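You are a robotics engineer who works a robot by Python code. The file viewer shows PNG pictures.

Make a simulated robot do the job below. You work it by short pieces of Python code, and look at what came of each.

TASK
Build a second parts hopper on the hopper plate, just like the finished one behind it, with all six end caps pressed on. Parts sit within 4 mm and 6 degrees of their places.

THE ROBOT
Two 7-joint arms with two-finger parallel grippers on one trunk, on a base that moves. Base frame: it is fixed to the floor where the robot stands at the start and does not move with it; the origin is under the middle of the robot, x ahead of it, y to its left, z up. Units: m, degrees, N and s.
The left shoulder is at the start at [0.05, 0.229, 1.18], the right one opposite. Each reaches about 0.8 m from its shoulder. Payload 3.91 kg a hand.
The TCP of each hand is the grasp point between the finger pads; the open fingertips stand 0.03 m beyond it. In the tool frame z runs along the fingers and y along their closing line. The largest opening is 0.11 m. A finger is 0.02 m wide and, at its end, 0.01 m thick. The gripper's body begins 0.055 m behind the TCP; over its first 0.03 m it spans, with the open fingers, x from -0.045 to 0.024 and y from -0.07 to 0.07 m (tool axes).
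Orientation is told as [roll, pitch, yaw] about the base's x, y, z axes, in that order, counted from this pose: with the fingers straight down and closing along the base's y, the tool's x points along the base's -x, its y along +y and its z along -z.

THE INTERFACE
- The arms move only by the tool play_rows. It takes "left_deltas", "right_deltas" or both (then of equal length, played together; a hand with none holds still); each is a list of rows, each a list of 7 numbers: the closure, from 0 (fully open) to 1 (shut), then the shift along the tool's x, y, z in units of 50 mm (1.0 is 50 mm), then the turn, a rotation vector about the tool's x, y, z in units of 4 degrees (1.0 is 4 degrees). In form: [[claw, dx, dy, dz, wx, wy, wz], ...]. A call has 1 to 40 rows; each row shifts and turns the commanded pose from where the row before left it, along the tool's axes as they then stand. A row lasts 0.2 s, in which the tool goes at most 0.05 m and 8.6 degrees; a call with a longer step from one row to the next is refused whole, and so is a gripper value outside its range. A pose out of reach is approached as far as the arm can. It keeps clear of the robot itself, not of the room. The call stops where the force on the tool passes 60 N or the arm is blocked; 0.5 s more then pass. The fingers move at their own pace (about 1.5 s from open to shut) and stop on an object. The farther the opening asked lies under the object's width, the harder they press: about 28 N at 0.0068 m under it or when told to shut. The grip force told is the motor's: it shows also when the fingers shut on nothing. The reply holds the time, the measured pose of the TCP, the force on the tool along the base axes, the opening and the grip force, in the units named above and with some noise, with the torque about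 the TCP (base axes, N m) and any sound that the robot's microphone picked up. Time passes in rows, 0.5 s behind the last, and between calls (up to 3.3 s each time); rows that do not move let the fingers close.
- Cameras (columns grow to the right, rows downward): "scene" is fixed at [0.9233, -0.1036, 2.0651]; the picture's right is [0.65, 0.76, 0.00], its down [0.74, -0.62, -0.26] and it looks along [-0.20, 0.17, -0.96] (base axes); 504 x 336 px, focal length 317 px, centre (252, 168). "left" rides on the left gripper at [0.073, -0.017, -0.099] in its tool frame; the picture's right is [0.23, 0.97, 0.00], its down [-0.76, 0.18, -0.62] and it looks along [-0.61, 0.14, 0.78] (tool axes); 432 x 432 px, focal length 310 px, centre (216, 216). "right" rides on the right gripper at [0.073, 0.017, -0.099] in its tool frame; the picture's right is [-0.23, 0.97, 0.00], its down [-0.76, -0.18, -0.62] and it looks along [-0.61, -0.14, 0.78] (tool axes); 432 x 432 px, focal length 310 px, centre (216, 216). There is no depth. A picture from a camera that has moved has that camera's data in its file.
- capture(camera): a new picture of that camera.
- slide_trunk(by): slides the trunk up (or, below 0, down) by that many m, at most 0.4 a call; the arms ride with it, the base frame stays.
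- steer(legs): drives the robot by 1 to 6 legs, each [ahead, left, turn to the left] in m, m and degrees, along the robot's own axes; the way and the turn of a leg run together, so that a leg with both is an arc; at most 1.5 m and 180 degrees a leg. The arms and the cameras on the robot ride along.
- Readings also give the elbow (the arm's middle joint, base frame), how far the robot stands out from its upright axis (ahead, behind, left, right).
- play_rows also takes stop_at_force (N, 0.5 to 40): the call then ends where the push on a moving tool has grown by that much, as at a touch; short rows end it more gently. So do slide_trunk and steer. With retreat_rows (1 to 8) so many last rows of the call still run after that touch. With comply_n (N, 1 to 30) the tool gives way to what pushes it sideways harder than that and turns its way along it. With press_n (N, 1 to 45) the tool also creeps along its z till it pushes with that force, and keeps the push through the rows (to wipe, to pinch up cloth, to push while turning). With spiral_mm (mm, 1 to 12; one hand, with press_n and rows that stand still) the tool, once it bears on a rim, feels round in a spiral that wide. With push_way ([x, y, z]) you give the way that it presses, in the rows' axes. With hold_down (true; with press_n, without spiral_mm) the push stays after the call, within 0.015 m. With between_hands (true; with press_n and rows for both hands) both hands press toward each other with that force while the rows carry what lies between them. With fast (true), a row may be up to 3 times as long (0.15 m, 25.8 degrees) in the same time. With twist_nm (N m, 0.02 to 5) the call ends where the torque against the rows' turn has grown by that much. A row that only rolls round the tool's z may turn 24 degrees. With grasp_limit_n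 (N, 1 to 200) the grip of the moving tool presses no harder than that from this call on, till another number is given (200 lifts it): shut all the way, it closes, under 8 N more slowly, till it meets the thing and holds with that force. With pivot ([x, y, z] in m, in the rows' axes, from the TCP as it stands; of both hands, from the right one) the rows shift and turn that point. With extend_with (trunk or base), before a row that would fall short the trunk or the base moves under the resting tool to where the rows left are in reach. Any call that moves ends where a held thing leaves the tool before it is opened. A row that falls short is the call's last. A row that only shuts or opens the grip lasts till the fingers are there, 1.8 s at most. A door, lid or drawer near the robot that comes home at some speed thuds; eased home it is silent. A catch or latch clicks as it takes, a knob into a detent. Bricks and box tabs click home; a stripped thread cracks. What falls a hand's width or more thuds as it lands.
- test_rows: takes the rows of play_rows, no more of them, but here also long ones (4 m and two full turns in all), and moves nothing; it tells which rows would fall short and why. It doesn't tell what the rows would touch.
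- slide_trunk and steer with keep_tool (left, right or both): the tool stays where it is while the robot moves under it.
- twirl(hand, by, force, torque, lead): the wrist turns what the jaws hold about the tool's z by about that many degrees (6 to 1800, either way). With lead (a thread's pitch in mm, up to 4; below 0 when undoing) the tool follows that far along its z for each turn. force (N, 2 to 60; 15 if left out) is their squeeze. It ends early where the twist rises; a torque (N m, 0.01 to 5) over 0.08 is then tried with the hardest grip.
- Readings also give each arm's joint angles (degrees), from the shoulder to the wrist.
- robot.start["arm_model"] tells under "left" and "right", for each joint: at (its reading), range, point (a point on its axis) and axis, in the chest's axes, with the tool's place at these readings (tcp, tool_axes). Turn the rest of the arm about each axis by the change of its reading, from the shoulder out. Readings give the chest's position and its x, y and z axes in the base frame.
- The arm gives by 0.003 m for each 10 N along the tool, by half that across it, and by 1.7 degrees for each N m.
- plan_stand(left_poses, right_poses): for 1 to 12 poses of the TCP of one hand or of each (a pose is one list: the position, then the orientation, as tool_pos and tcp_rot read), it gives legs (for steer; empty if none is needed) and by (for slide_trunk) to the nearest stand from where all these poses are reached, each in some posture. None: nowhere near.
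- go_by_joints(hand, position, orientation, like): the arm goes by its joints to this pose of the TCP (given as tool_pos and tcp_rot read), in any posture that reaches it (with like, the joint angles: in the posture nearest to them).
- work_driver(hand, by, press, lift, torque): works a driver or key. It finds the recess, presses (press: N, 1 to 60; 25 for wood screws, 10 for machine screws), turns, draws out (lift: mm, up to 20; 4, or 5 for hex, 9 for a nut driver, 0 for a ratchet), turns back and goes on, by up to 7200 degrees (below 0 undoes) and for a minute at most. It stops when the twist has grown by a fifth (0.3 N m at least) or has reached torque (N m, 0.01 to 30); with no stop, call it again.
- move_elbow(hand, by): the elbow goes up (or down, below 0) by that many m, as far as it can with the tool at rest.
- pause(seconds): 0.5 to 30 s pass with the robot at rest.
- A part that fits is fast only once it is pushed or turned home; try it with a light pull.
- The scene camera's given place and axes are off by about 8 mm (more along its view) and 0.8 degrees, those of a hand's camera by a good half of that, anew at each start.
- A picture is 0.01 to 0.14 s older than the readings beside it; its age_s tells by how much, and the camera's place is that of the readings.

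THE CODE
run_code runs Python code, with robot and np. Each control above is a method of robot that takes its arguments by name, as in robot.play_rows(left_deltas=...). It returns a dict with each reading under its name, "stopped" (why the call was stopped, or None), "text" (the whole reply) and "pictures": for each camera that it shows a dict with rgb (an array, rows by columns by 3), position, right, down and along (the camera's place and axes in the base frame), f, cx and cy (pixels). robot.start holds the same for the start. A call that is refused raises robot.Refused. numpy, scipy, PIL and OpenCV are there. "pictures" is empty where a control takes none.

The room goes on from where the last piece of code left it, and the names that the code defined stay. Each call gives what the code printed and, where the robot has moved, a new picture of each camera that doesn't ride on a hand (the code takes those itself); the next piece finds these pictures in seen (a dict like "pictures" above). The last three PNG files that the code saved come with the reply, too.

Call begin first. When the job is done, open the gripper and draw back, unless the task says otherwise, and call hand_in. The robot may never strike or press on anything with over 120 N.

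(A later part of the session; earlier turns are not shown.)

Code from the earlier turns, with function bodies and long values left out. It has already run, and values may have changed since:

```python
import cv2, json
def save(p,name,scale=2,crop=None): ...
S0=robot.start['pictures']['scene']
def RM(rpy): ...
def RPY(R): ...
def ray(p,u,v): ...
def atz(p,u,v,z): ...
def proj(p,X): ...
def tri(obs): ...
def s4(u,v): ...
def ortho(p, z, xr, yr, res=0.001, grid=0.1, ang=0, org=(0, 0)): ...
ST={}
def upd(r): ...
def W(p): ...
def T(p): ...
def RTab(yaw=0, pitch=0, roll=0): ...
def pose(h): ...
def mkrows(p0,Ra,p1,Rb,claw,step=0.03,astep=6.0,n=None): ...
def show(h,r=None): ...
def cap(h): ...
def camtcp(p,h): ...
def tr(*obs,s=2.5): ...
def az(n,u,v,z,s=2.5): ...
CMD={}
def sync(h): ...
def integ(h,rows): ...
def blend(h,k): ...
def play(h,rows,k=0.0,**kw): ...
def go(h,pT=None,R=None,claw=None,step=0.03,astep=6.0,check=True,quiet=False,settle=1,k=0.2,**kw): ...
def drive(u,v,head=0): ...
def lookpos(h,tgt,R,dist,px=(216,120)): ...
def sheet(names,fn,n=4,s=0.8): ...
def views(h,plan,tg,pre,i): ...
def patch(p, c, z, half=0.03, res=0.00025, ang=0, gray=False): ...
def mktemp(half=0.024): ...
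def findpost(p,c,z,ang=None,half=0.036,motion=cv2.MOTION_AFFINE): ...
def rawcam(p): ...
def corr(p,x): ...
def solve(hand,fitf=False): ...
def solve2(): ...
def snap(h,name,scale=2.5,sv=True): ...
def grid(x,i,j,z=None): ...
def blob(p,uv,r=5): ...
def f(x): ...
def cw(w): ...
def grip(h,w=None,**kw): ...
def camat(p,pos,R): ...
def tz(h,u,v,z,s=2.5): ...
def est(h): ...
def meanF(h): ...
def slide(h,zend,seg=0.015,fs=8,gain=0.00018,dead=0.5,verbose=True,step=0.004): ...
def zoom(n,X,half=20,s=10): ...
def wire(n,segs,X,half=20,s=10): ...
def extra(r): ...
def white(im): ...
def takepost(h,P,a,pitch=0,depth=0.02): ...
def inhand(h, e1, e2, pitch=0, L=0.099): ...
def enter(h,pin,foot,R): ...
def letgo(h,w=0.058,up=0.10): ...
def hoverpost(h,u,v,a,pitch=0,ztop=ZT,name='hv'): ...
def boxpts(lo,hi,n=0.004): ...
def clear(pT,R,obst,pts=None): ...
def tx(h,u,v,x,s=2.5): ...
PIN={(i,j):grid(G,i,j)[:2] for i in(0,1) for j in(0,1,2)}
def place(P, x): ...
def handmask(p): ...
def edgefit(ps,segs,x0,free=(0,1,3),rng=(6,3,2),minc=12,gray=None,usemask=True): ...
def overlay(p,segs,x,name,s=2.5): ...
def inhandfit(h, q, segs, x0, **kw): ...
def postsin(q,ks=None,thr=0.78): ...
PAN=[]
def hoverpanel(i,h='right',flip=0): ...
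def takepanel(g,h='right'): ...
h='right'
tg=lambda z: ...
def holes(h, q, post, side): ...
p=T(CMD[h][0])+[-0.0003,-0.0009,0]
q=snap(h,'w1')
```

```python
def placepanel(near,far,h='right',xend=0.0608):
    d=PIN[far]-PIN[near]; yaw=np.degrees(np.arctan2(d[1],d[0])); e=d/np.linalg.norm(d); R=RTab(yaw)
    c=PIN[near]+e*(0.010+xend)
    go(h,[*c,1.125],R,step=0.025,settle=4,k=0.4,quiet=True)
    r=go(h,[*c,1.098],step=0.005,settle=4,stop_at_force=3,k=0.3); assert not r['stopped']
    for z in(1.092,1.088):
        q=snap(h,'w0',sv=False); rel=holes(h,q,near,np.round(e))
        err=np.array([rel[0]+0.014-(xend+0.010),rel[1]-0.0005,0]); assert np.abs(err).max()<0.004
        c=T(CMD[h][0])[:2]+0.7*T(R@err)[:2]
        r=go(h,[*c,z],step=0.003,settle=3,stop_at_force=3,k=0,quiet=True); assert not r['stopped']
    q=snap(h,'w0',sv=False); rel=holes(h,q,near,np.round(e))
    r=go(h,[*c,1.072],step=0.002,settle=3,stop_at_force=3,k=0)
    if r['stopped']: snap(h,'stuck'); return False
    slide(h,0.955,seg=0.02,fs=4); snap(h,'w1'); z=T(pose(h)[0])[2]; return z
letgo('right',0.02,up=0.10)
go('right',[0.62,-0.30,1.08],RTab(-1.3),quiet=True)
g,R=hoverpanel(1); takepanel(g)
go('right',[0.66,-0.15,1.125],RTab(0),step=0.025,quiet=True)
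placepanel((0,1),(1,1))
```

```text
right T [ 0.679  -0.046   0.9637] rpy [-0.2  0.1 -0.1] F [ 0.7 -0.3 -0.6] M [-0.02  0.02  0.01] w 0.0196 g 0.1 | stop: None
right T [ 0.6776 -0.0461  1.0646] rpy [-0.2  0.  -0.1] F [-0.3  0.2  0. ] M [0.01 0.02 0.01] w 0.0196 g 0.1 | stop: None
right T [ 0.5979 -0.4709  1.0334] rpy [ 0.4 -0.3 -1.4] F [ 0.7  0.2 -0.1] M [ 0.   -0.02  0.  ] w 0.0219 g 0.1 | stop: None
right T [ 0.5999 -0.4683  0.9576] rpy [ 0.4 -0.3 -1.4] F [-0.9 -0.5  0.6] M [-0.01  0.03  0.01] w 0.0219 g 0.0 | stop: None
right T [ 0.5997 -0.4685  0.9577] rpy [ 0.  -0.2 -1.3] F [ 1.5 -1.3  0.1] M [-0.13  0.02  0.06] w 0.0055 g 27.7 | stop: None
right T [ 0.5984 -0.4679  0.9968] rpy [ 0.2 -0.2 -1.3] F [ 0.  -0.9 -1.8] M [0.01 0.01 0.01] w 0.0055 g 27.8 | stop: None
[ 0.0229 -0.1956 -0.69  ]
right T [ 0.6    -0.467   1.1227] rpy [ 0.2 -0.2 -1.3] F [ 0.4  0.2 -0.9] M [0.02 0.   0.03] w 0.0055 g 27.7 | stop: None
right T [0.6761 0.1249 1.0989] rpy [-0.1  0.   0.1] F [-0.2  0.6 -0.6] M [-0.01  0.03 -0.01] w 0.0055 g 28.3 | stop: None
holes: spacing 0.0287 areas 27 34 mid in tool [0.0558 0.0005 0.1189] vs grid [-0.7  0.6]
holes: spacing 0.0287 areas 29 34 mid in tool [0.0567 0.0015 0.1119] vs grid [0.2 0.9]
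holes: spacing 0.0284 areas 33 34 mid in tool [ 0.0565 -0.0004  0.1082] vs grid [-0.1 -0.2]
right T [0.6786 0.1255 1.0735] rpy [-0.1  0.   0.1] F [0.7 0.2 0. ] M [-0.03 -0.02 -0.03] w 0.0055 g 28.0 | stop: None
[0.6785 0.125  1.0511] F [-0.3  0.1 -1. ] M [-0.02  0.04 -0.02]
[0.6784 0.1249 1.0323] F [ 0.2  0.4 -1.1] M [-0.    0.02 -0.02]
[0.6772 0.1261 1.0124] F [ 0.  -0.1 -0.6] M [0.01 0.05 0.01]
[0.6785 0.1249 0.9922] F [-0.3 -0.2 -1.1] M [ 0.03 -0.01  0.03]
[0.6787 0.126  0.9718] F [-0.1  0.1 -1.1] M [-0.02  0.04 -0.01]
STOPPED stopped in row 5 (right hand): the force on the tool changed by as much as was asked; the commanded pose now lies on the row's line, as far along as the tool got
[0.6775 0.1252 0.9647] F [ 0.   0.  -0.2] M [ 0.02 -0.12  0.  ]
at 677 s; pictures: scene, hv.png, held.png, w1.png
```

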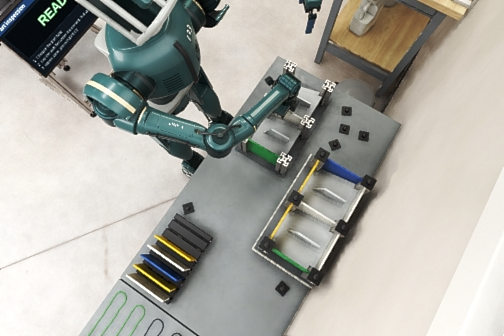

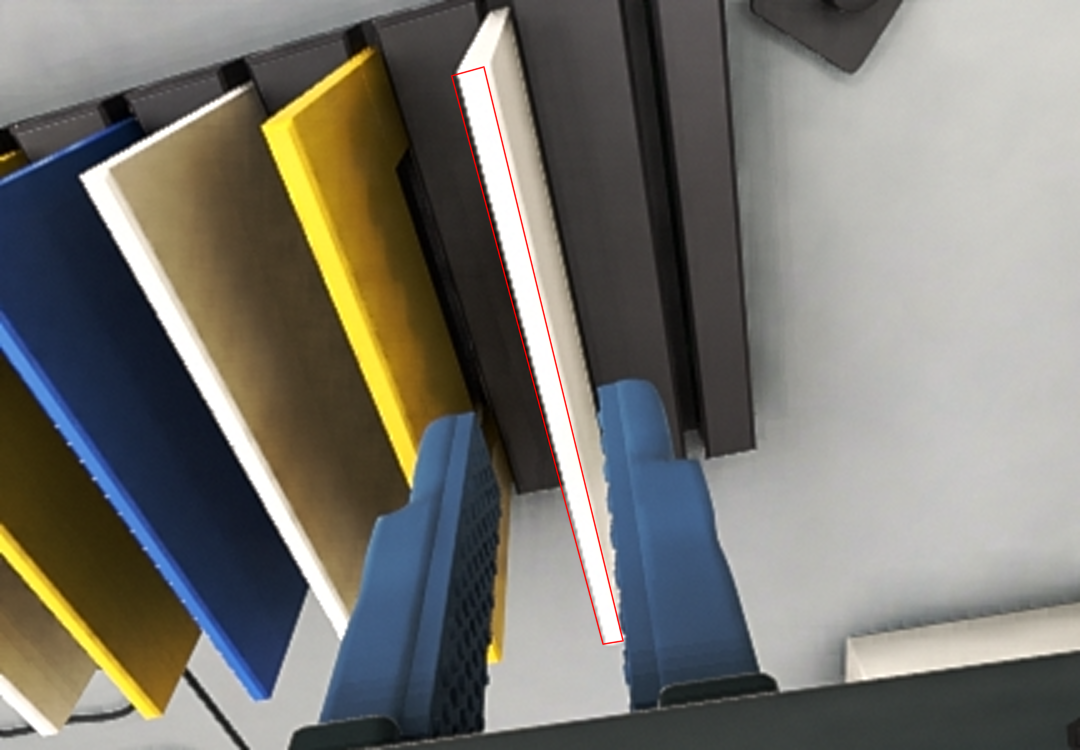

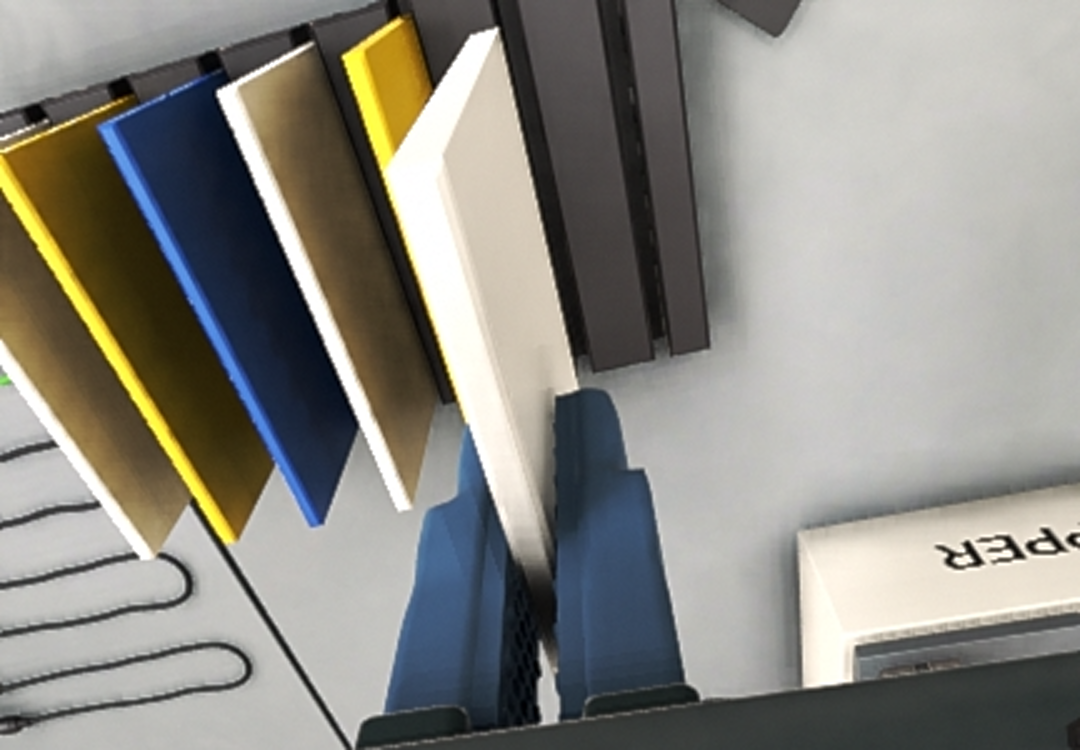

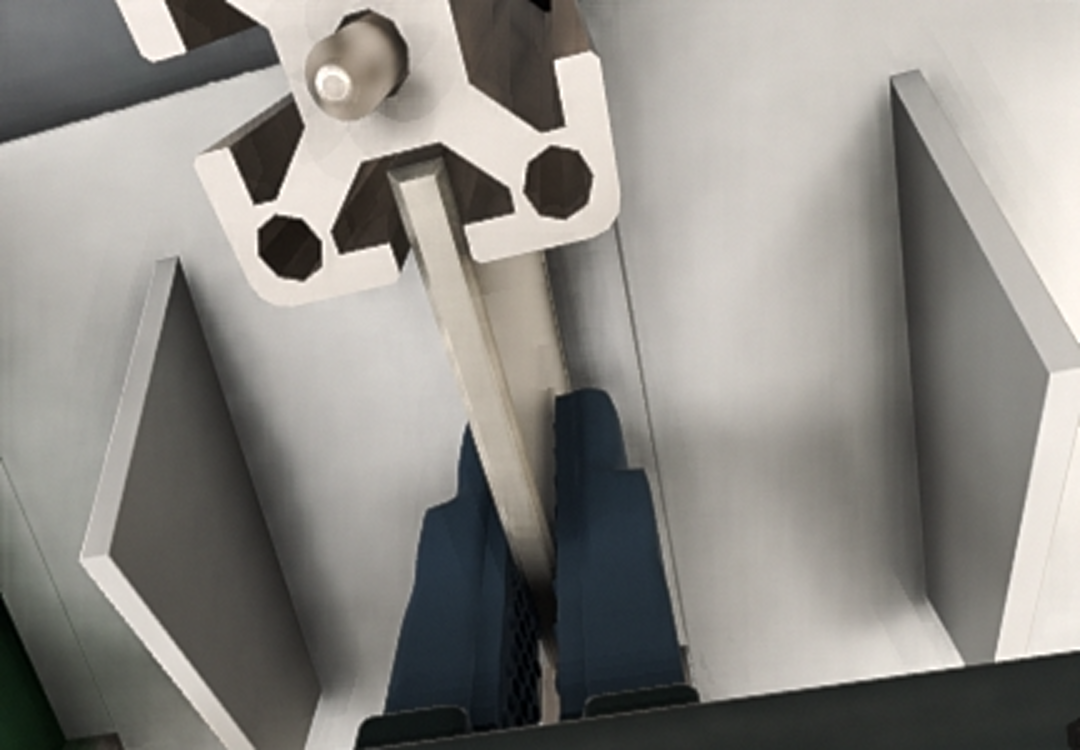

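```python
letgo('right',0.02,up=0.10)
go('right',[0.62,-0.30,1.08],RTab(-1.3),quiet=True)
g,R=hoverpanel(2); takepanel(g)
go('right',[0.63,-0.20,1.125],RTab(-90),step=0.025,quiet=True)
placepanel((0,1),(0,0))
```

```text
right T [0.6775 0.1252 0.9647] rpy [-0.2 -0.2  0. ] F [-0.5  0.6  0. ] M [-0.02  0.02  0.01] w 0.0204 g 0.1 | stop: None
right T [0.6775 0.1264 1.0662] rpy [-0.1 -0.2 -0. ] F [ 0.1  0.1 -0.1] M [ 0.02 -0.01 -0.01] w 0.0204 g 0.0 | stop: None
right T [ 0.5972 -0.5099  1.0331] rpy [ 0.1 -0.1 -1.3] F [ 0.3  1.1 -0.1] M [-0.01 -0.02  0.01] w 0.0218 g 0.2 | stop: None
right T [ 0.5961 -0.5089  0.9547] rpy [ 0.1 -0.1 -1.3] F [ 0.5 -0.6 -0.1] M [ 0.01 -0.    0.  ] w 0.0218 g 0.0 | stop: None
right T [ 0.5961 -0.5089  0.9548] rpy [ 0.1 -0.1 -1.3] F [0.5 0.2 0.1] M [0.   0.   0.01] w 0.0058 g 28.4 | stop: None
right T [ 0.5962 -0.5082  0.9944] rpy [ 0.1 -0.1 -1.3] F [-0.7 -0.1 -1.2] M [-0.04  0.01 -0.01] w 0.0058 g 27.9 | stop: None
[-0.0626 -0.0329 -0.76  ]
right T [ 0.5972 -0.5075  1.1242] rpy [ 0.1 -0.1 -1.3] F [ 0.2 -0.1 -1.1] M [ 0.03  0.01 -0.02] w 0.0058 g 28.0 | stop: None
right T [0.6067 0.0534 1.0976] rpy [ -0.3   0.1 -89.6] F [ 0.4 -0.2 -0.3] M [ 0.    0.   -0.01] w 0.0058 g 27.8 | stop: None
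holes: spacing 0.0284 areas 31 34 mid in tool [0.0572 0.0012 0.1177] vs grid [-0.2  0.3]
holes: spacing 0.0285 areas 32 34 mid in tool [ 0.0564 -0.0004  0.1121] vs grid [ 0.4 -0.2]
holes: spacing 0.0285 areas 33 35 mid in tool [0.0569 0.0003 0.108 ] vs grid [-0.4  0.1]
right T [0.6083 0.0538 1.0712] rpy [ -0.3   0.1 -89.6] F [-0.1 -0.2 -0.5] M [ 0.02 -0.02  0.02] w 0.0058 g 28.4 | stop: None
[0.6079 0.052  1.0517] F [-0.1  2.1 -0.4] M [ 0.14 -0.    0.06]
[0.6084 0.0542 1.0313] F [ 0.1  0.  -0.8] M [ 0.02 -0.01  0.03]
[0.608  0.0537 1.0126] F [ 0.1  0.2 -0.9] M [0.03 0.03 0.01]
[0.6068 0.0536 0.9919] F [ 0.  -0.3 -0.6] M [-0.01 -0.01  0.02]
[0.6075 0.0527 0.9733] F [ 0.2  0.  -0.8] M [ 0.03 -0.01 -0.02]
STOPPED stopped in row 5 (right hand): the force on the tool changed by as much as was asked; the commanded pose now lies on the row's line, as far along as the tool got
[0.6067 0.0538 0.963 ] F [0.1 0.1 0. ] M [0.05 0.02 0.  ]
at 724 s; pictures: scene, hv.png, held.png, w1.png
```

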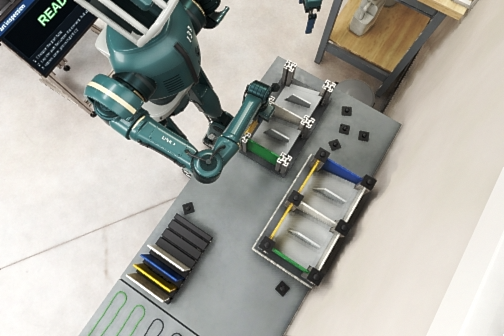

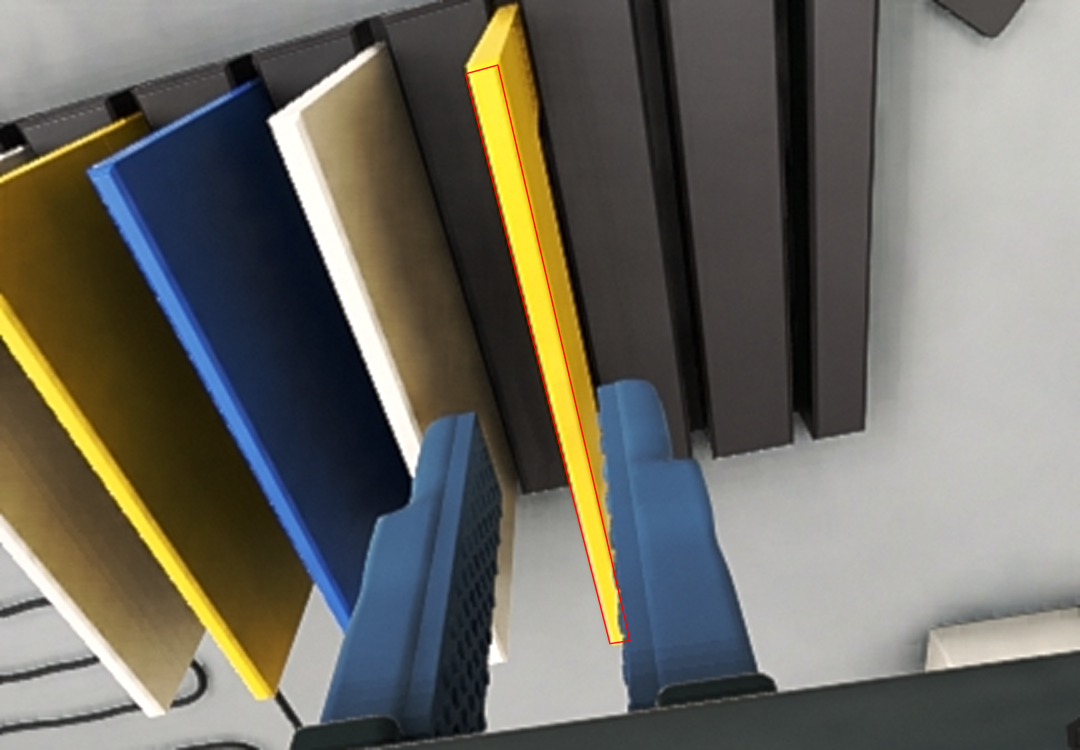

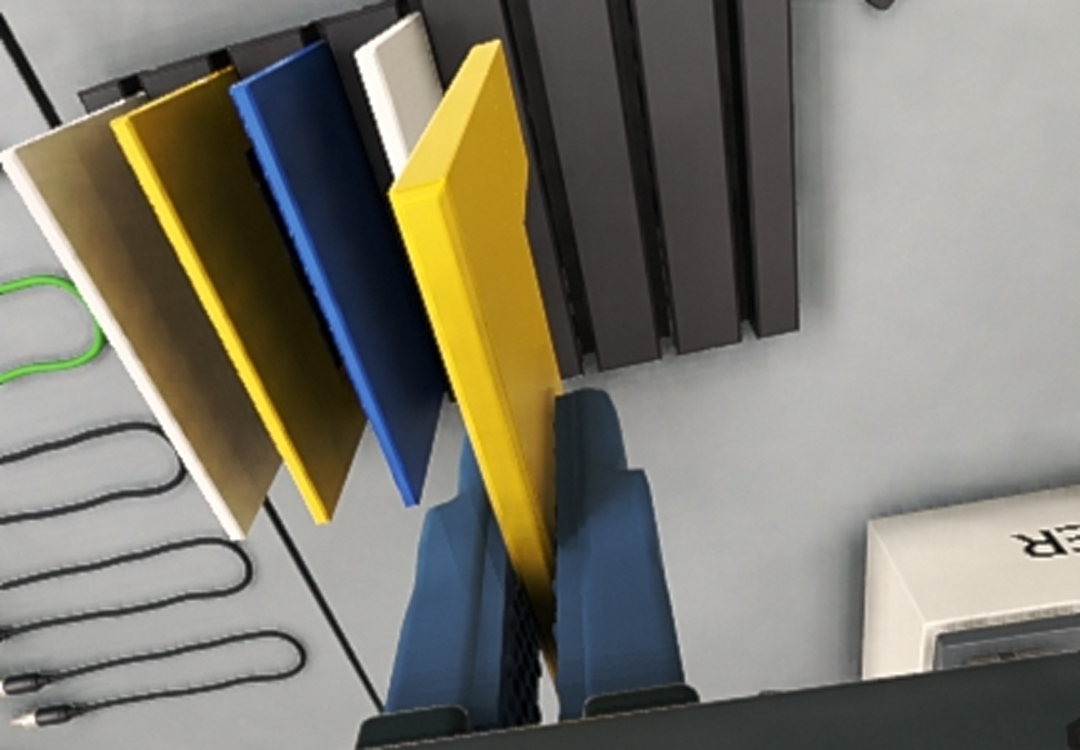

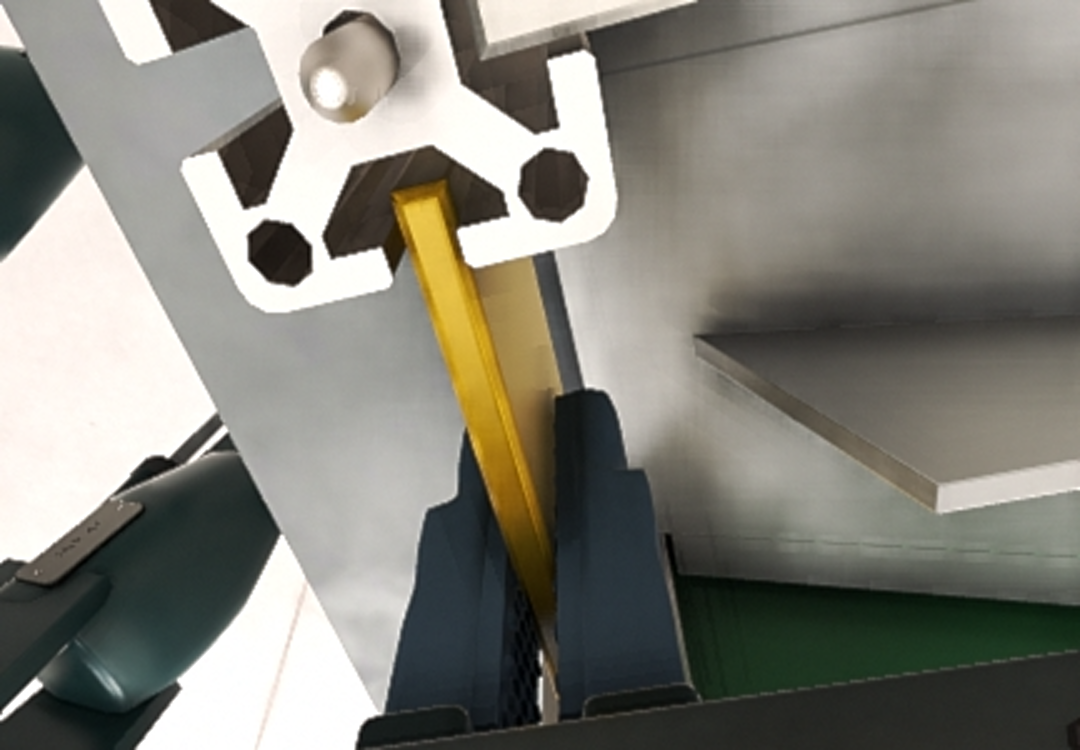

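```python
def takepanel(g,i,h='right'):
    r=go(h,g,step=0.008,stop_at_force=4,settle=3,k=0); assert not r['stopped']
    grip(h); assert 0.004<ST[h+'_gripper_width']<0.008
    xend=0.075+T(pose(h)[1][:,0])[:2]@(PAN[i][:2]-est(h)[:2])
    r=go(h,g+[0,0,0.04],step=0.005,stop_at_force=8,settle=3,k=0,quiet=True); print(meanF(h),'xend',xend); assert not r['stopped']
    go(h,[g[0],g[1],1.125],step=0.02,settle=3,quiet=True); snap(h,'held'); return xend
letgo('right',0.02,up=0.10)
go('right',[0.63,-0.35,1.08],RTab(-140),quiet=True)
g,R=hoverpanel(3,flip=-180); xe=takepanel(g,3)
go('right',[0.68,-0.20,1.125],RTab(-90),step=0.025,quiet=True)
placepanel((1,1),(1,0),xend=xe)
```

```text
right T [0.6067 0.0538 0.963 ] rpy [  0.   -0.1 -90.1] F [0.  0.4 0.3] M [ 0.02 -0.01 -0.02] w 0.0204 g 0.1 | stop: None
right T [0.6072 0.054  1.0644] rpy [  0.   -0.1 -90.1] F [ 0.2 -0.8 -0.4] M [-0.01  0.01  0.  ] w 0.0204 g 0.0 | stop: None
right T [ 0.6289 -0.5474  1.0334] rpy [ -0.2   0.  178.7] F [-0.8 -0.8  0.2] M [0.02 0.02 0.02] w 0.0228 g 0.0 | stop: None
right T [ 0.6267 -0.5483  0.9579] rpy [ -0.2   0.  178.8] F [-0.6 -0.  -1.2] M [ 0.01 -0.03  0.02] w 0.0228 g 0.0 | stop: None
right T [ 0.6268 -0.5479  0.958 ] rpy [ -0.3   0.  178.8] F [-0.2  1.   0.2] M [ 0.08  0.02 -0.01] w 0.0055 g 27.6 | stop: None
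[-0.2561  0.1531 -1.02  ] xend 0.05907828037708427
right T [0.778  0.0548 1.0984] rpy [ -0.3  -0.1 -89.9] F [ 0.3  0.2 -2.3] M [ 0.04 -0.01  0.01] w 0.0055 g 27.8 | stop: None
holes: spacing 0.0283 areas 31 33 mid in tool [0.0553 0.0008 0.1183] vs grid [ 1.1 -0.8]
holes: spacing 0.0286 areas 31 33 mid in tool [0.0555 0.001  0.1138] vs grid [-0.3  0.5]
holes: spacing 0.0283 areas 30 33 mid in tool [0.0556 0.0008 0.1078] vs grid [0.8 0.4]
right T [0.7781 0.0564 1.0735] rpy [ -0.3   0.  -89.9] F [ 0.1 -1.1 -0.7] M [ 0.   -0.02 -0.01] w 0.0055 g 28.3 | stop: None
[0.7767 0.0557 1.0532] F [ 0.2  0.1 -1.6] M [ 0.02 -0.02 -0.02]
[0.7776 0.0553 1.0332] F [ 0.2  0.1 -0.7] M [ 0.04 -0.02 -0.02]
[0.7767 0.0557 1.0136] F [-0.  -0.  -1.4] M [0.01 0.01 0.03]
[0.7776 0.0562 0.993 ] F [ 0.1 -0.  -1.1] M [0.04 0.01 0.02]
[0.7768 0.0555 0.9741] F [ 0.1 -0.2 -1.2] M [ 0.04 -0.    0.01]
STOPPED stopped in row 5 (right hand): the force on the tool changed by as much as was asked; the commanded pose now lies on the row's line, as far along as the tool got
[0.7755 0.0565 0.9648] F [ 0.3 -0.3  0.3] M [ 0.06 -0.03 -0.01]
at 771 s; pictures: scene, hv.png, held.png, w1.png
```

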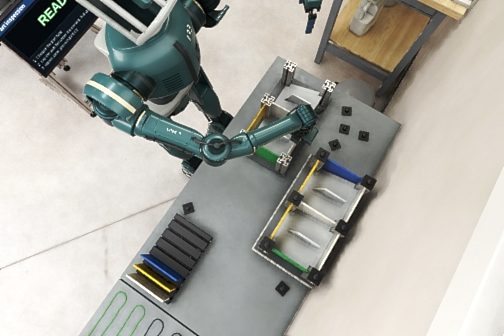

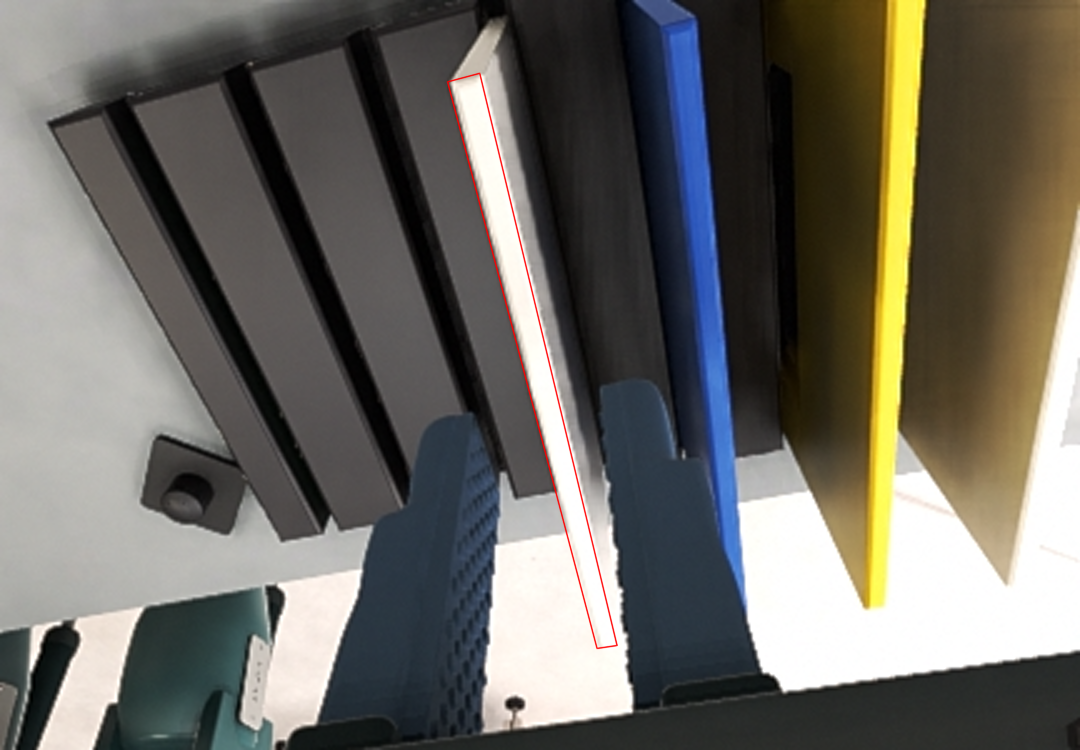

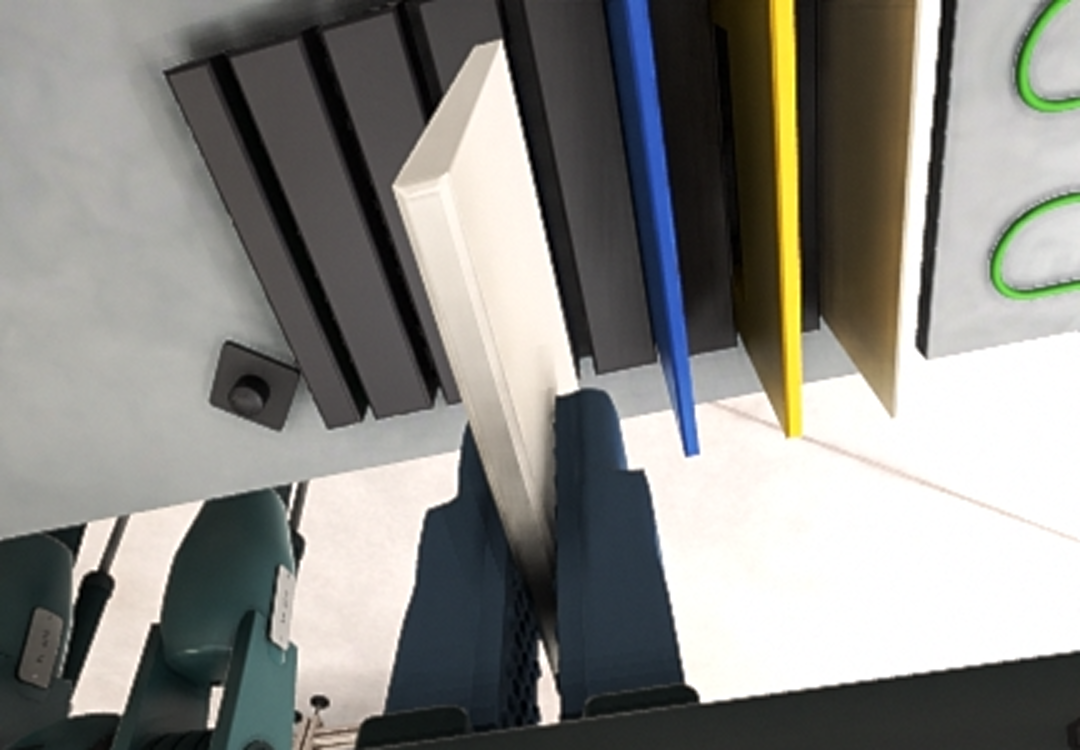

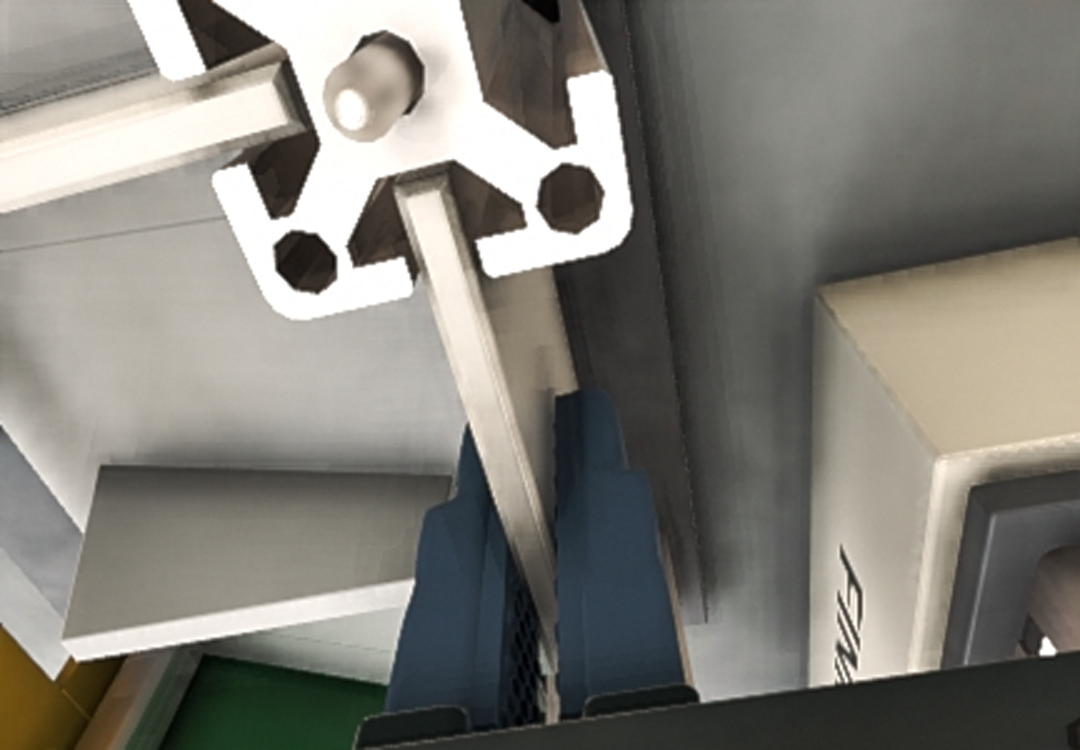

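```python
letgo('right',0.016,up=0.10)
go('right',[0.65,-0.35,1.08],RTab(-140),quiet=True)
g,R=hoverpanel(4,flip=-180); xe=takepanel(g,4)
go('right',[0.64,-0.15,1.125],RTab(-180),step=0.025,quiet=True)
for uv in[(318,62),(377,96)]: print('bench foot',T(atz(S0,*uv,0)))
for uv in[(458,19)]: print('bench top',T(atz(S0,*uv,0.85)))
```

```text
right T [0.7757 0.0565 0.9648] rpy [ -0.2   0.  -89.8] F [0.1 0.1 0.4] M [0.01 0.02 0.  ] w 0.0156 g 0.1 | stop: None
right T [0.7764 0.0569 1.0637] rpy [ -0.2   0.  -89.8] F [-0.1 -0.3  0. ] M [ 0.03  0.01 -0.01] w 0.0156 g 0.1 | stop: None
right T [ 0.6229 -0.5848  1.0326] rpy [  0.1   0.3 178.8] F [ 0.2  0.2 -0.2] M [ 0.01 -0.    0.  ] w 0.0216 g 0.0 | stop: None
right T [ 0.6252 -0.5835  0.9561] rpy [  0.1   0.3 178.8] F [-0.2 -0.7  0.6] M [ 0.02  0.   -0.01] w 0.0216 g 0.0 | stop: None
right T [ 0.6252 -0.5837  0.9562] rpy [  0.1   0.3 178.8] F [ 0.3 -0.7  0.7] M [-0.04  0.03  0.02] w 0.0058 g 27.9 | stop: None
[ 0.0149  0.0477 -0.6   ] xend 0.060465628522415035
bench foot [0.523  1.0546 0.    ]
bench foot [1.018  1.0388 0.    ]
bench top [1.0863 1.0043 0.85  ]
at 797 s; pictures: scene, hv.png, held.png
```

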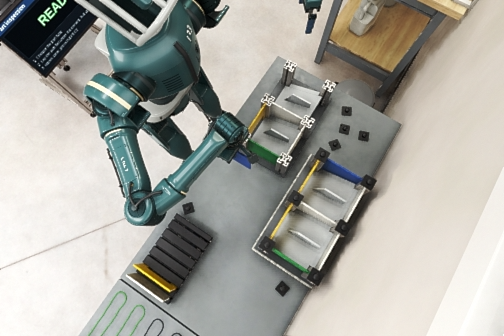

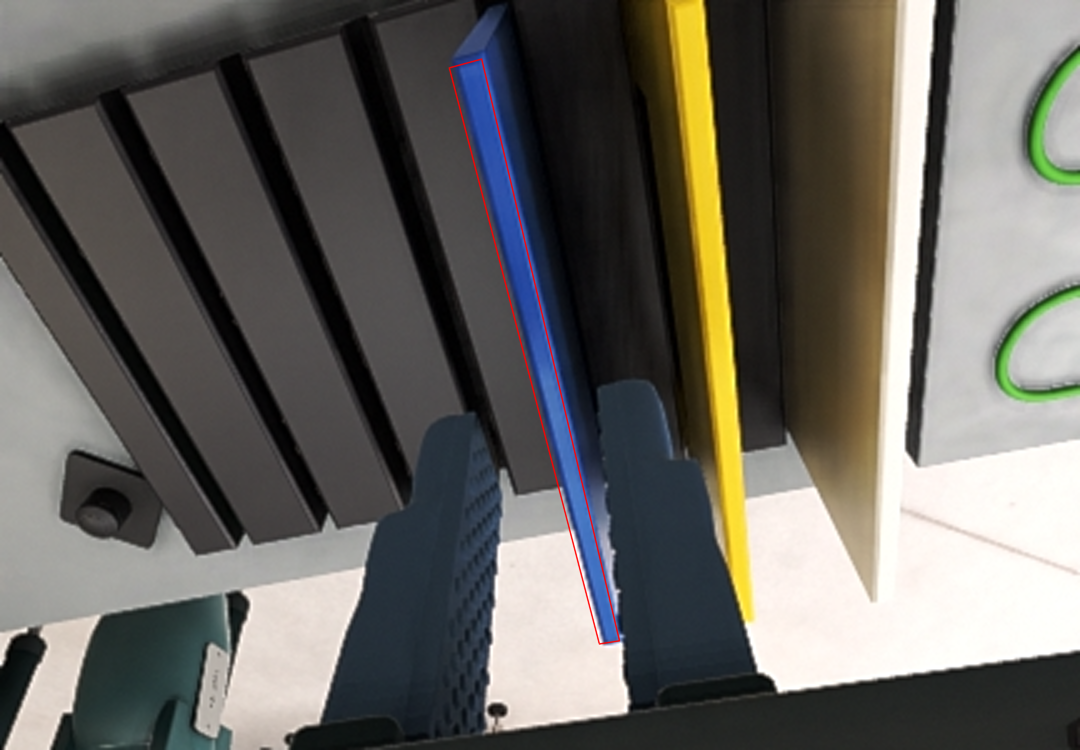

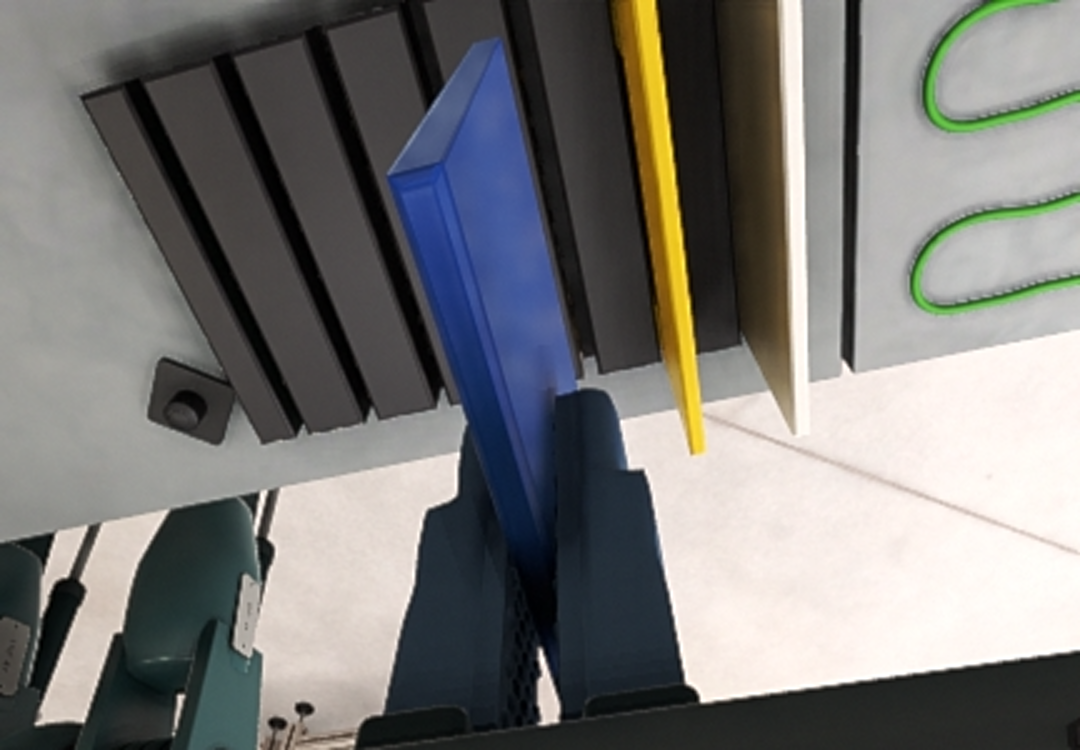

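```python
drive(0.245,0.19)
placepanel((1,2),(0,2),xend=xe)
```

```text
robot at [0.245 0.192] 0.5 None [0.483, 0.295, 0.593, 0.477]
right T [0.706  0.2956 1.098 ] rpy [   0.1    0.  -179.9] F [ 0.  -0.5 -0.1] M [-0.   -0.04  0.01] w 0.0058 g 27.8 | stop: None
holes: spacing 0.0275 areas 53 34 mid in tool [ 0.0542 -0.      0.118 ] vs grid [-2.7  0.9]
holes: spacing 0.0283 areas 32 34 mid in tool [0.057  0.0006 0.1114] vs grid [-1.3 -0.5]
holes: spacing 0.0285 areas 32 34 mid in tool [0.0567 0.0006 0.1086] vs grid [-1.8  0.1]
right T [0.7064 0.2957 1.0722] rpy [   0.1    0.1 -179.8] F [-0.1  0.7 -1. ] M [-0.01 -0.01  0.01] w 0.0058 g 28.3 | stop: None
[0.7051 0.2956 1.0534] F [ 0.5 -0.2 -1.1] M [-0.02 -0.02  0.02]
[0.7049 0.2967 1.0334] F [ 0.2  0.1 -1. ] M [-0.02 -0.03  0.01]
[0.705  0.2936 1.0121] F [ 0.1 -0.1 -1.3] M [-0.03  0.02 -0.01]
[0.7052 0.2937 0.9927] F [ 0.2  0.1 -0.9] M [-0.02 -0.   -0.01]
[0.7054 0.2954 0.9736] F [ 0.3 -0.3 -1.1] M [ 0.02 -0.05 -0.03]
STOPPED stopped in row 5 (right hand): the force on the tool changed by as much as was asked; the commanded pose now lies on the row's line, as far along as the tool got
[0.7044 0.2953 0.9628] F [ 0.5 -0.1  0.4] M [ 0.04 -0.19  0.  ]
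at 822 s; pictures: scene, w1.png
```

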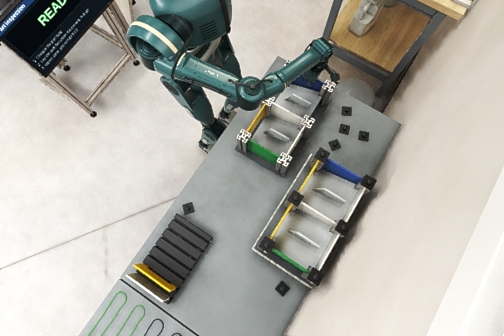

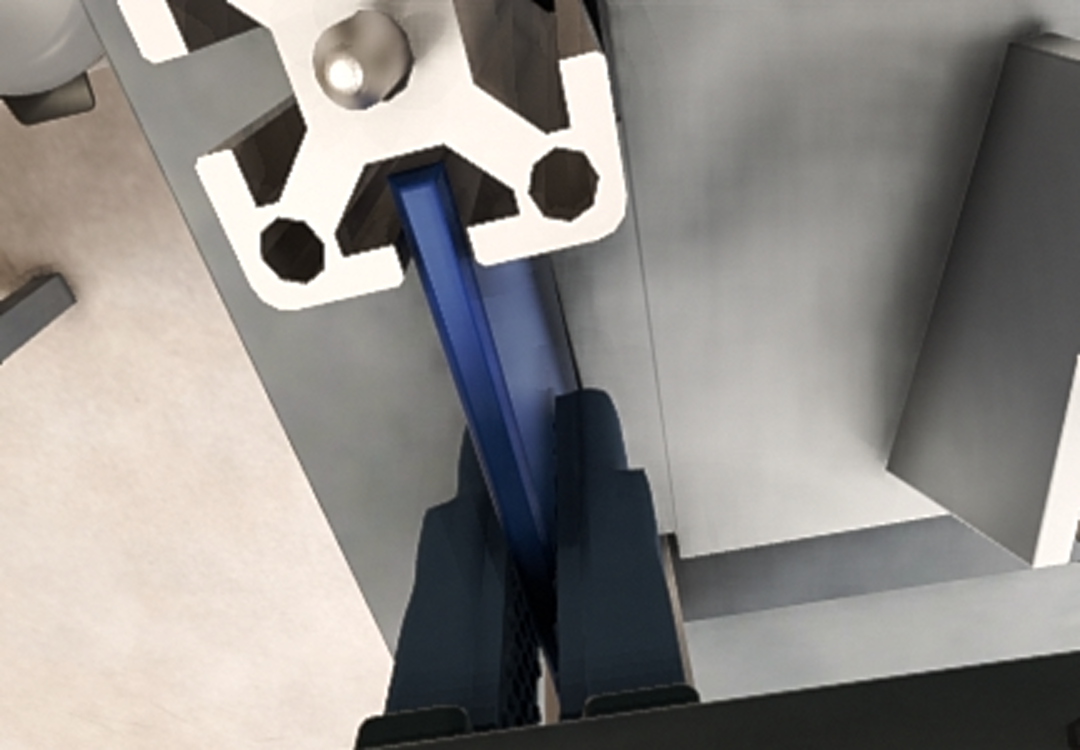

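```python
letgo('right',0.018,up=0.11)
go('right',[0.63,-0.10,1.10],RTab(-170),quiet=True)
drive(0.245,-0.10)
g,R=hoverpanel(5,flip=-180); xe=takepanel(g,5)
go('right',[0.62,-0.25,1.125],RTab(-90),step=0.025,quiet=True)
drive(0.245,0.17)
placepanel((0,2),(0,1),xend=xe)
```

```text
right T [0.7041 0.2948 0.963 ] rpy [  -0.2    0.  -179.8] F [-0.2 -0.  -0.7] M [ 0.03  0.01 -0.04] w 0.0178 g 0.0 | stop: None
right T [0.7056 0.295  1.074 ] rpy [  -0.2    0.  -179.8] F [ 0.4 -0.  -0.9] M [0.02 0.   0.05] w 0.0178 g 0.1 | stop: None
robot at [ 0.238 -0.105] 0.1 None [0.486, 0.295, 0.593, 0.577]
right T [ 0.6246 -0.6227  1.0317] rpy [  0.1   0.  178.8] F [-0.3 -0.3  0.8] M [0.   0.01 0.02] w 0.0215 g 0.1 | stop: None
right T [ 0.6235 -0.6222  0.9582] rpy [  0.1  -0.1 178.8] F [0.3 0.9 0.1] M [ 0.02 -0.04 -0.01] w 0.0215 g 0.1 | stop: None
right T [ 0.6241 -0.6218  0.957 ] rpy [  0.1  -0.1 178.8] F [-0.4  0.2  0.9] M [-0.03 -0.   -0.01] w 0.0052 g 28.3 | stop: None
[ 0.1651  0.1266 -0.72  ] xend 0.06065316938745599
robot at [0.25  0.172] -0.3 None [0.433, 0.295, 0.593, 0.493]
right T [0.6073 0.2249 1.0977] rpy [ -0.1  -0.3 -89.9] F [-0.2 -0.4 -0.9] M [ 0.02 -0.01  0.  ] w 0.0052 g 27.9 | stop: None
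holes: spacing 0.0284 areas 32 34 mid in tool [ 0.0559 -0.0006  0.1174] vs grid [-0.4 -0.4]
holes: spacing 0.0285 areas 33 34 mid in tool [ 0.0562 -0.0011  0.1122] vs grid [-0.6  0.3]
holes: spacing 0.0284 areas 33 34 mid in tool [0.0571 0.0003 0.1076] vs grid [-0.1  0.7]
right T [0.6063 0.2233 1.0707] rpy [ -0.1  -0.2 -89.9] F [-0.1 -0.1 -1. ] M [0.   0.   0.02] w 0.0052 g 27.9 | stop: None
[0.6063 0.2241 1.0511] F [ 0.3 -0.  -1.1] M [-0.03  0.01  0.01]
[0.6062 0.2228 1.0314] F [-0.4 -0.1 -1. ] M [ 0.01 -0.03 -0.03]
[0.6052 0.2242 1.0128] F [-0.3 -0.1 -0.9] M [ 0.01 -0.03 -0.01]
[0.6054 0.2235 0.9929] F [ 0.4  0.2 -0.7] M [0.01 0.01 0.01]
[0.6058 0.2226 0.9725] F [-0.1 -0.4 -0.8] M [ 0.06 -0.01 -0.04]
STOPPED stopped in row 4 (right hand): the force on the tool changed by as much as was asked; the commanded pose now lies on the row's line, as far along as the tool got
[0.6061 0.2228 0.9652] F [ 0.  -0.   0.6] M [ 0.06 -0.03  0.03]
at 877 s; pictures: scene, hv.png, held.png, w1.png
```

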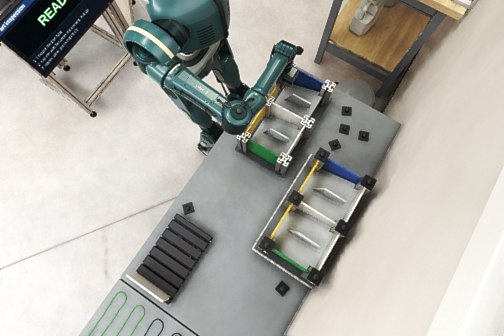

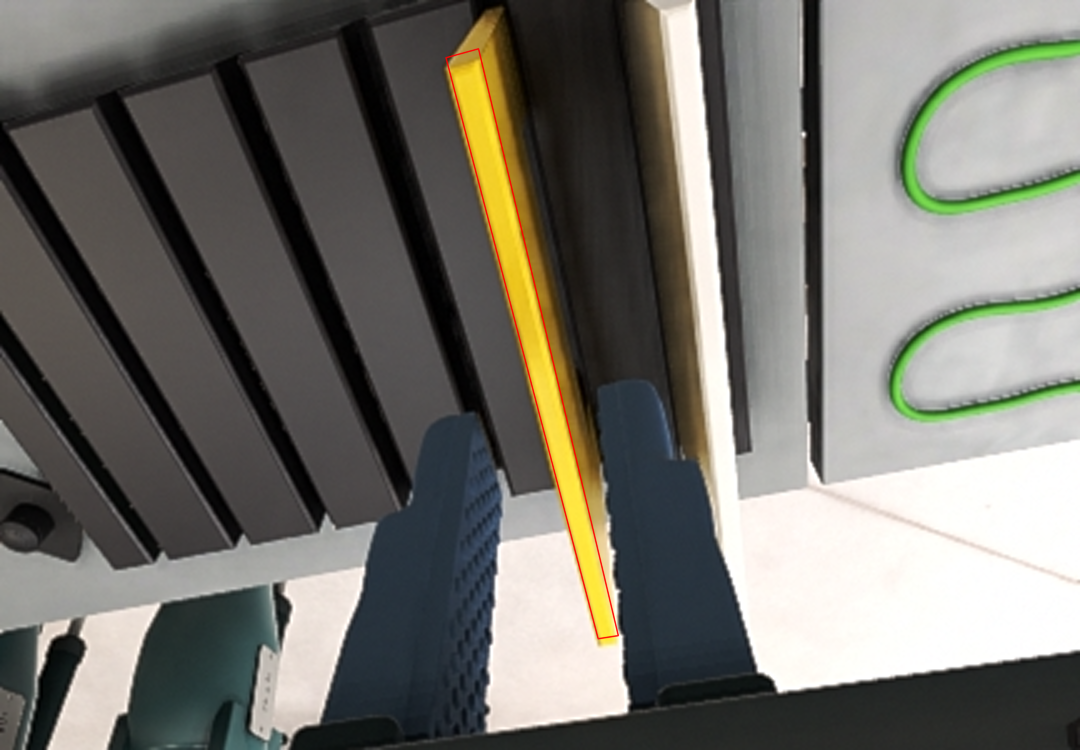

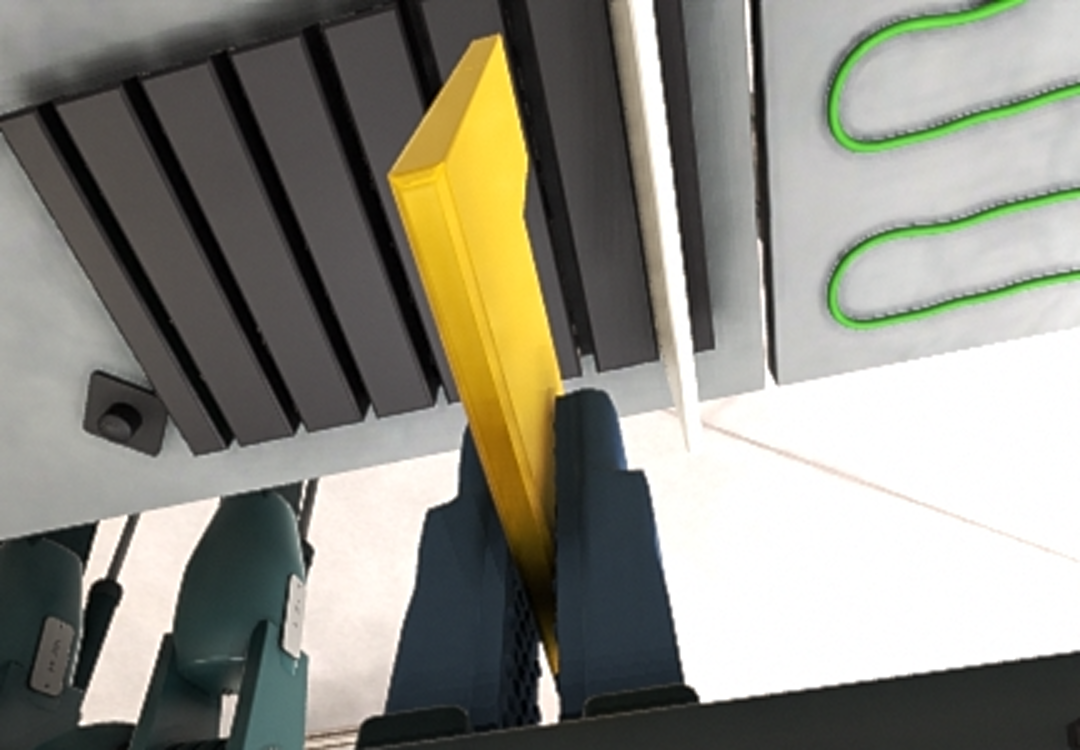

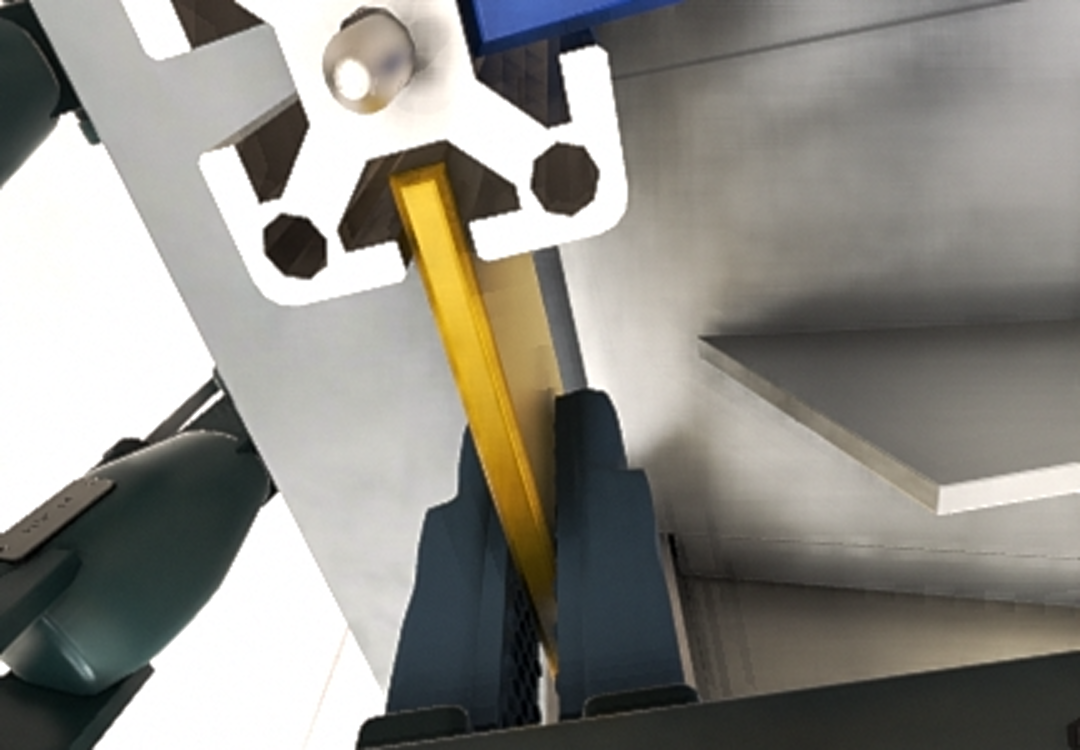

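```python
letgo('right',0.018,up=0.11)
go('right',[0.63,-0.10,1.10],RTab(-170),quiet=True)
drive(0.245,-0.12)
g,R=hoverpanel(6,flip=-180); xe=takepanel(g,6)
go('right',[0.66,-0.25,1.125],RTab(-90),step=0.025,quiet=True)
drive(0.25,0.20)
placepanel((1,2),(1,1),xend=xe)
```

```text
right T [0.6061 0.2228 0.9652] rpy [ -0.1  -0.1 -90. ] F [ 0.   0.  -0.6] M [ 0.01 -0.    0.03] w 0.0185 g 0.1 | stop: None
right T [0.6049 0.223  1.0749] rpy [ -0.1  -0.1 -89.8] F [0.6 0.1 0.1] M [0.02 0.02 0.02] w 0.0185 g 0.0 | stop: None
robot at [ 0.249 -0.123] 0.0 None [0.481, 0.295, 0.593, 0.568]
right T [ 0.6242 -0.6607  1.0302] rpy [ -0.4   0.  178.6] F [-0.3 -0.  -0.1] M [-0.03 -0.01  0.01] w 0.0226 g 0.1 | stop: None
right T [ 0.6242 -0.6603  0.9586] rpy [ -0.4   0.  178.6] F [ 1.1 -0.   0. ] M [0.02 0.02 0.01] w 0.0226 g 0.0 | stop: None
right T [ 0.6242 -0.6603  0.9587] rpy [ -0.3   0.1 178.7] F [-0.3  0.5  0.7] M [-0.01 -0.01  0.02] w 0.0058 g 28.1 | stop: None
[ 0.1795  0.0383 -1.13  ] xend 0.05938955226142563
robot at [0.247 0.192] 0.6 None [0.467, 0.295, 0.593, 0.466]
right T [0.7755 0.2253 1.0962] rpy [  0.2   0.1 -89.7] F [ 0.3  0.1 -0.8] M [ 0.02 -0.01 -0.01] w 0.0058 g 27.8 | stop: None
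holes: spacing 0.0283 areas 31 33 mid in tool [ 0.0559 -0.0001  0.1163] vs grid [-1.4  0.7]
holes: spacing 0.0284 areas 31 33 mid in tool [0.0556 0.0011 0.112 ] vs grid [-1.  -0.3]
holes: spacing 0.0284 areas 31 33 mid in tool [ 0.0551 -0.0001  0.108 ] vs grid [0.3 1.5]
right T [0.7761 0.2264 1.0719] rpy [  0.2   0.1 -89.7] F [ 0.3 -0.2 -0.6] M [ 0.01  0.02 -0.01] w 0.0058 g 28.1 | stop: None
[0.7757 0.225  1.0525] F [ 0.9 -0.2 -0.9] M [ 0.   -0.06  0.03]
[0.7747 0.2255 1.0327] F [ 0.6 -0.1 -0.7] M [0.03 0.   0.04]
[0.7756 0.2249 1.0121] F [ 0.1 -0.5 -0.8] M [ 0.03 -0.01  0.01]
[0.775  0.2258 0.9919] F [ 0.5 -0.  -1. ] M [0.   0.   0.01]
[0.775  0.2255 0.9723] F [-0.  -0.4 -1.1] M [0.06 0.   0.  ]
STOPPED stopped in row 5 (right hand): the force on the tool changed by as much as was asked; the commanded pose now lies on the row's line, as far along as the tool got
[0.7769 0.2241 0.964 ] F [-0.3 -0.1  0.6] M [0.13 0.02 0.01]
at 932 s; pictures: scene, hv.png, held.png, w1.png
```

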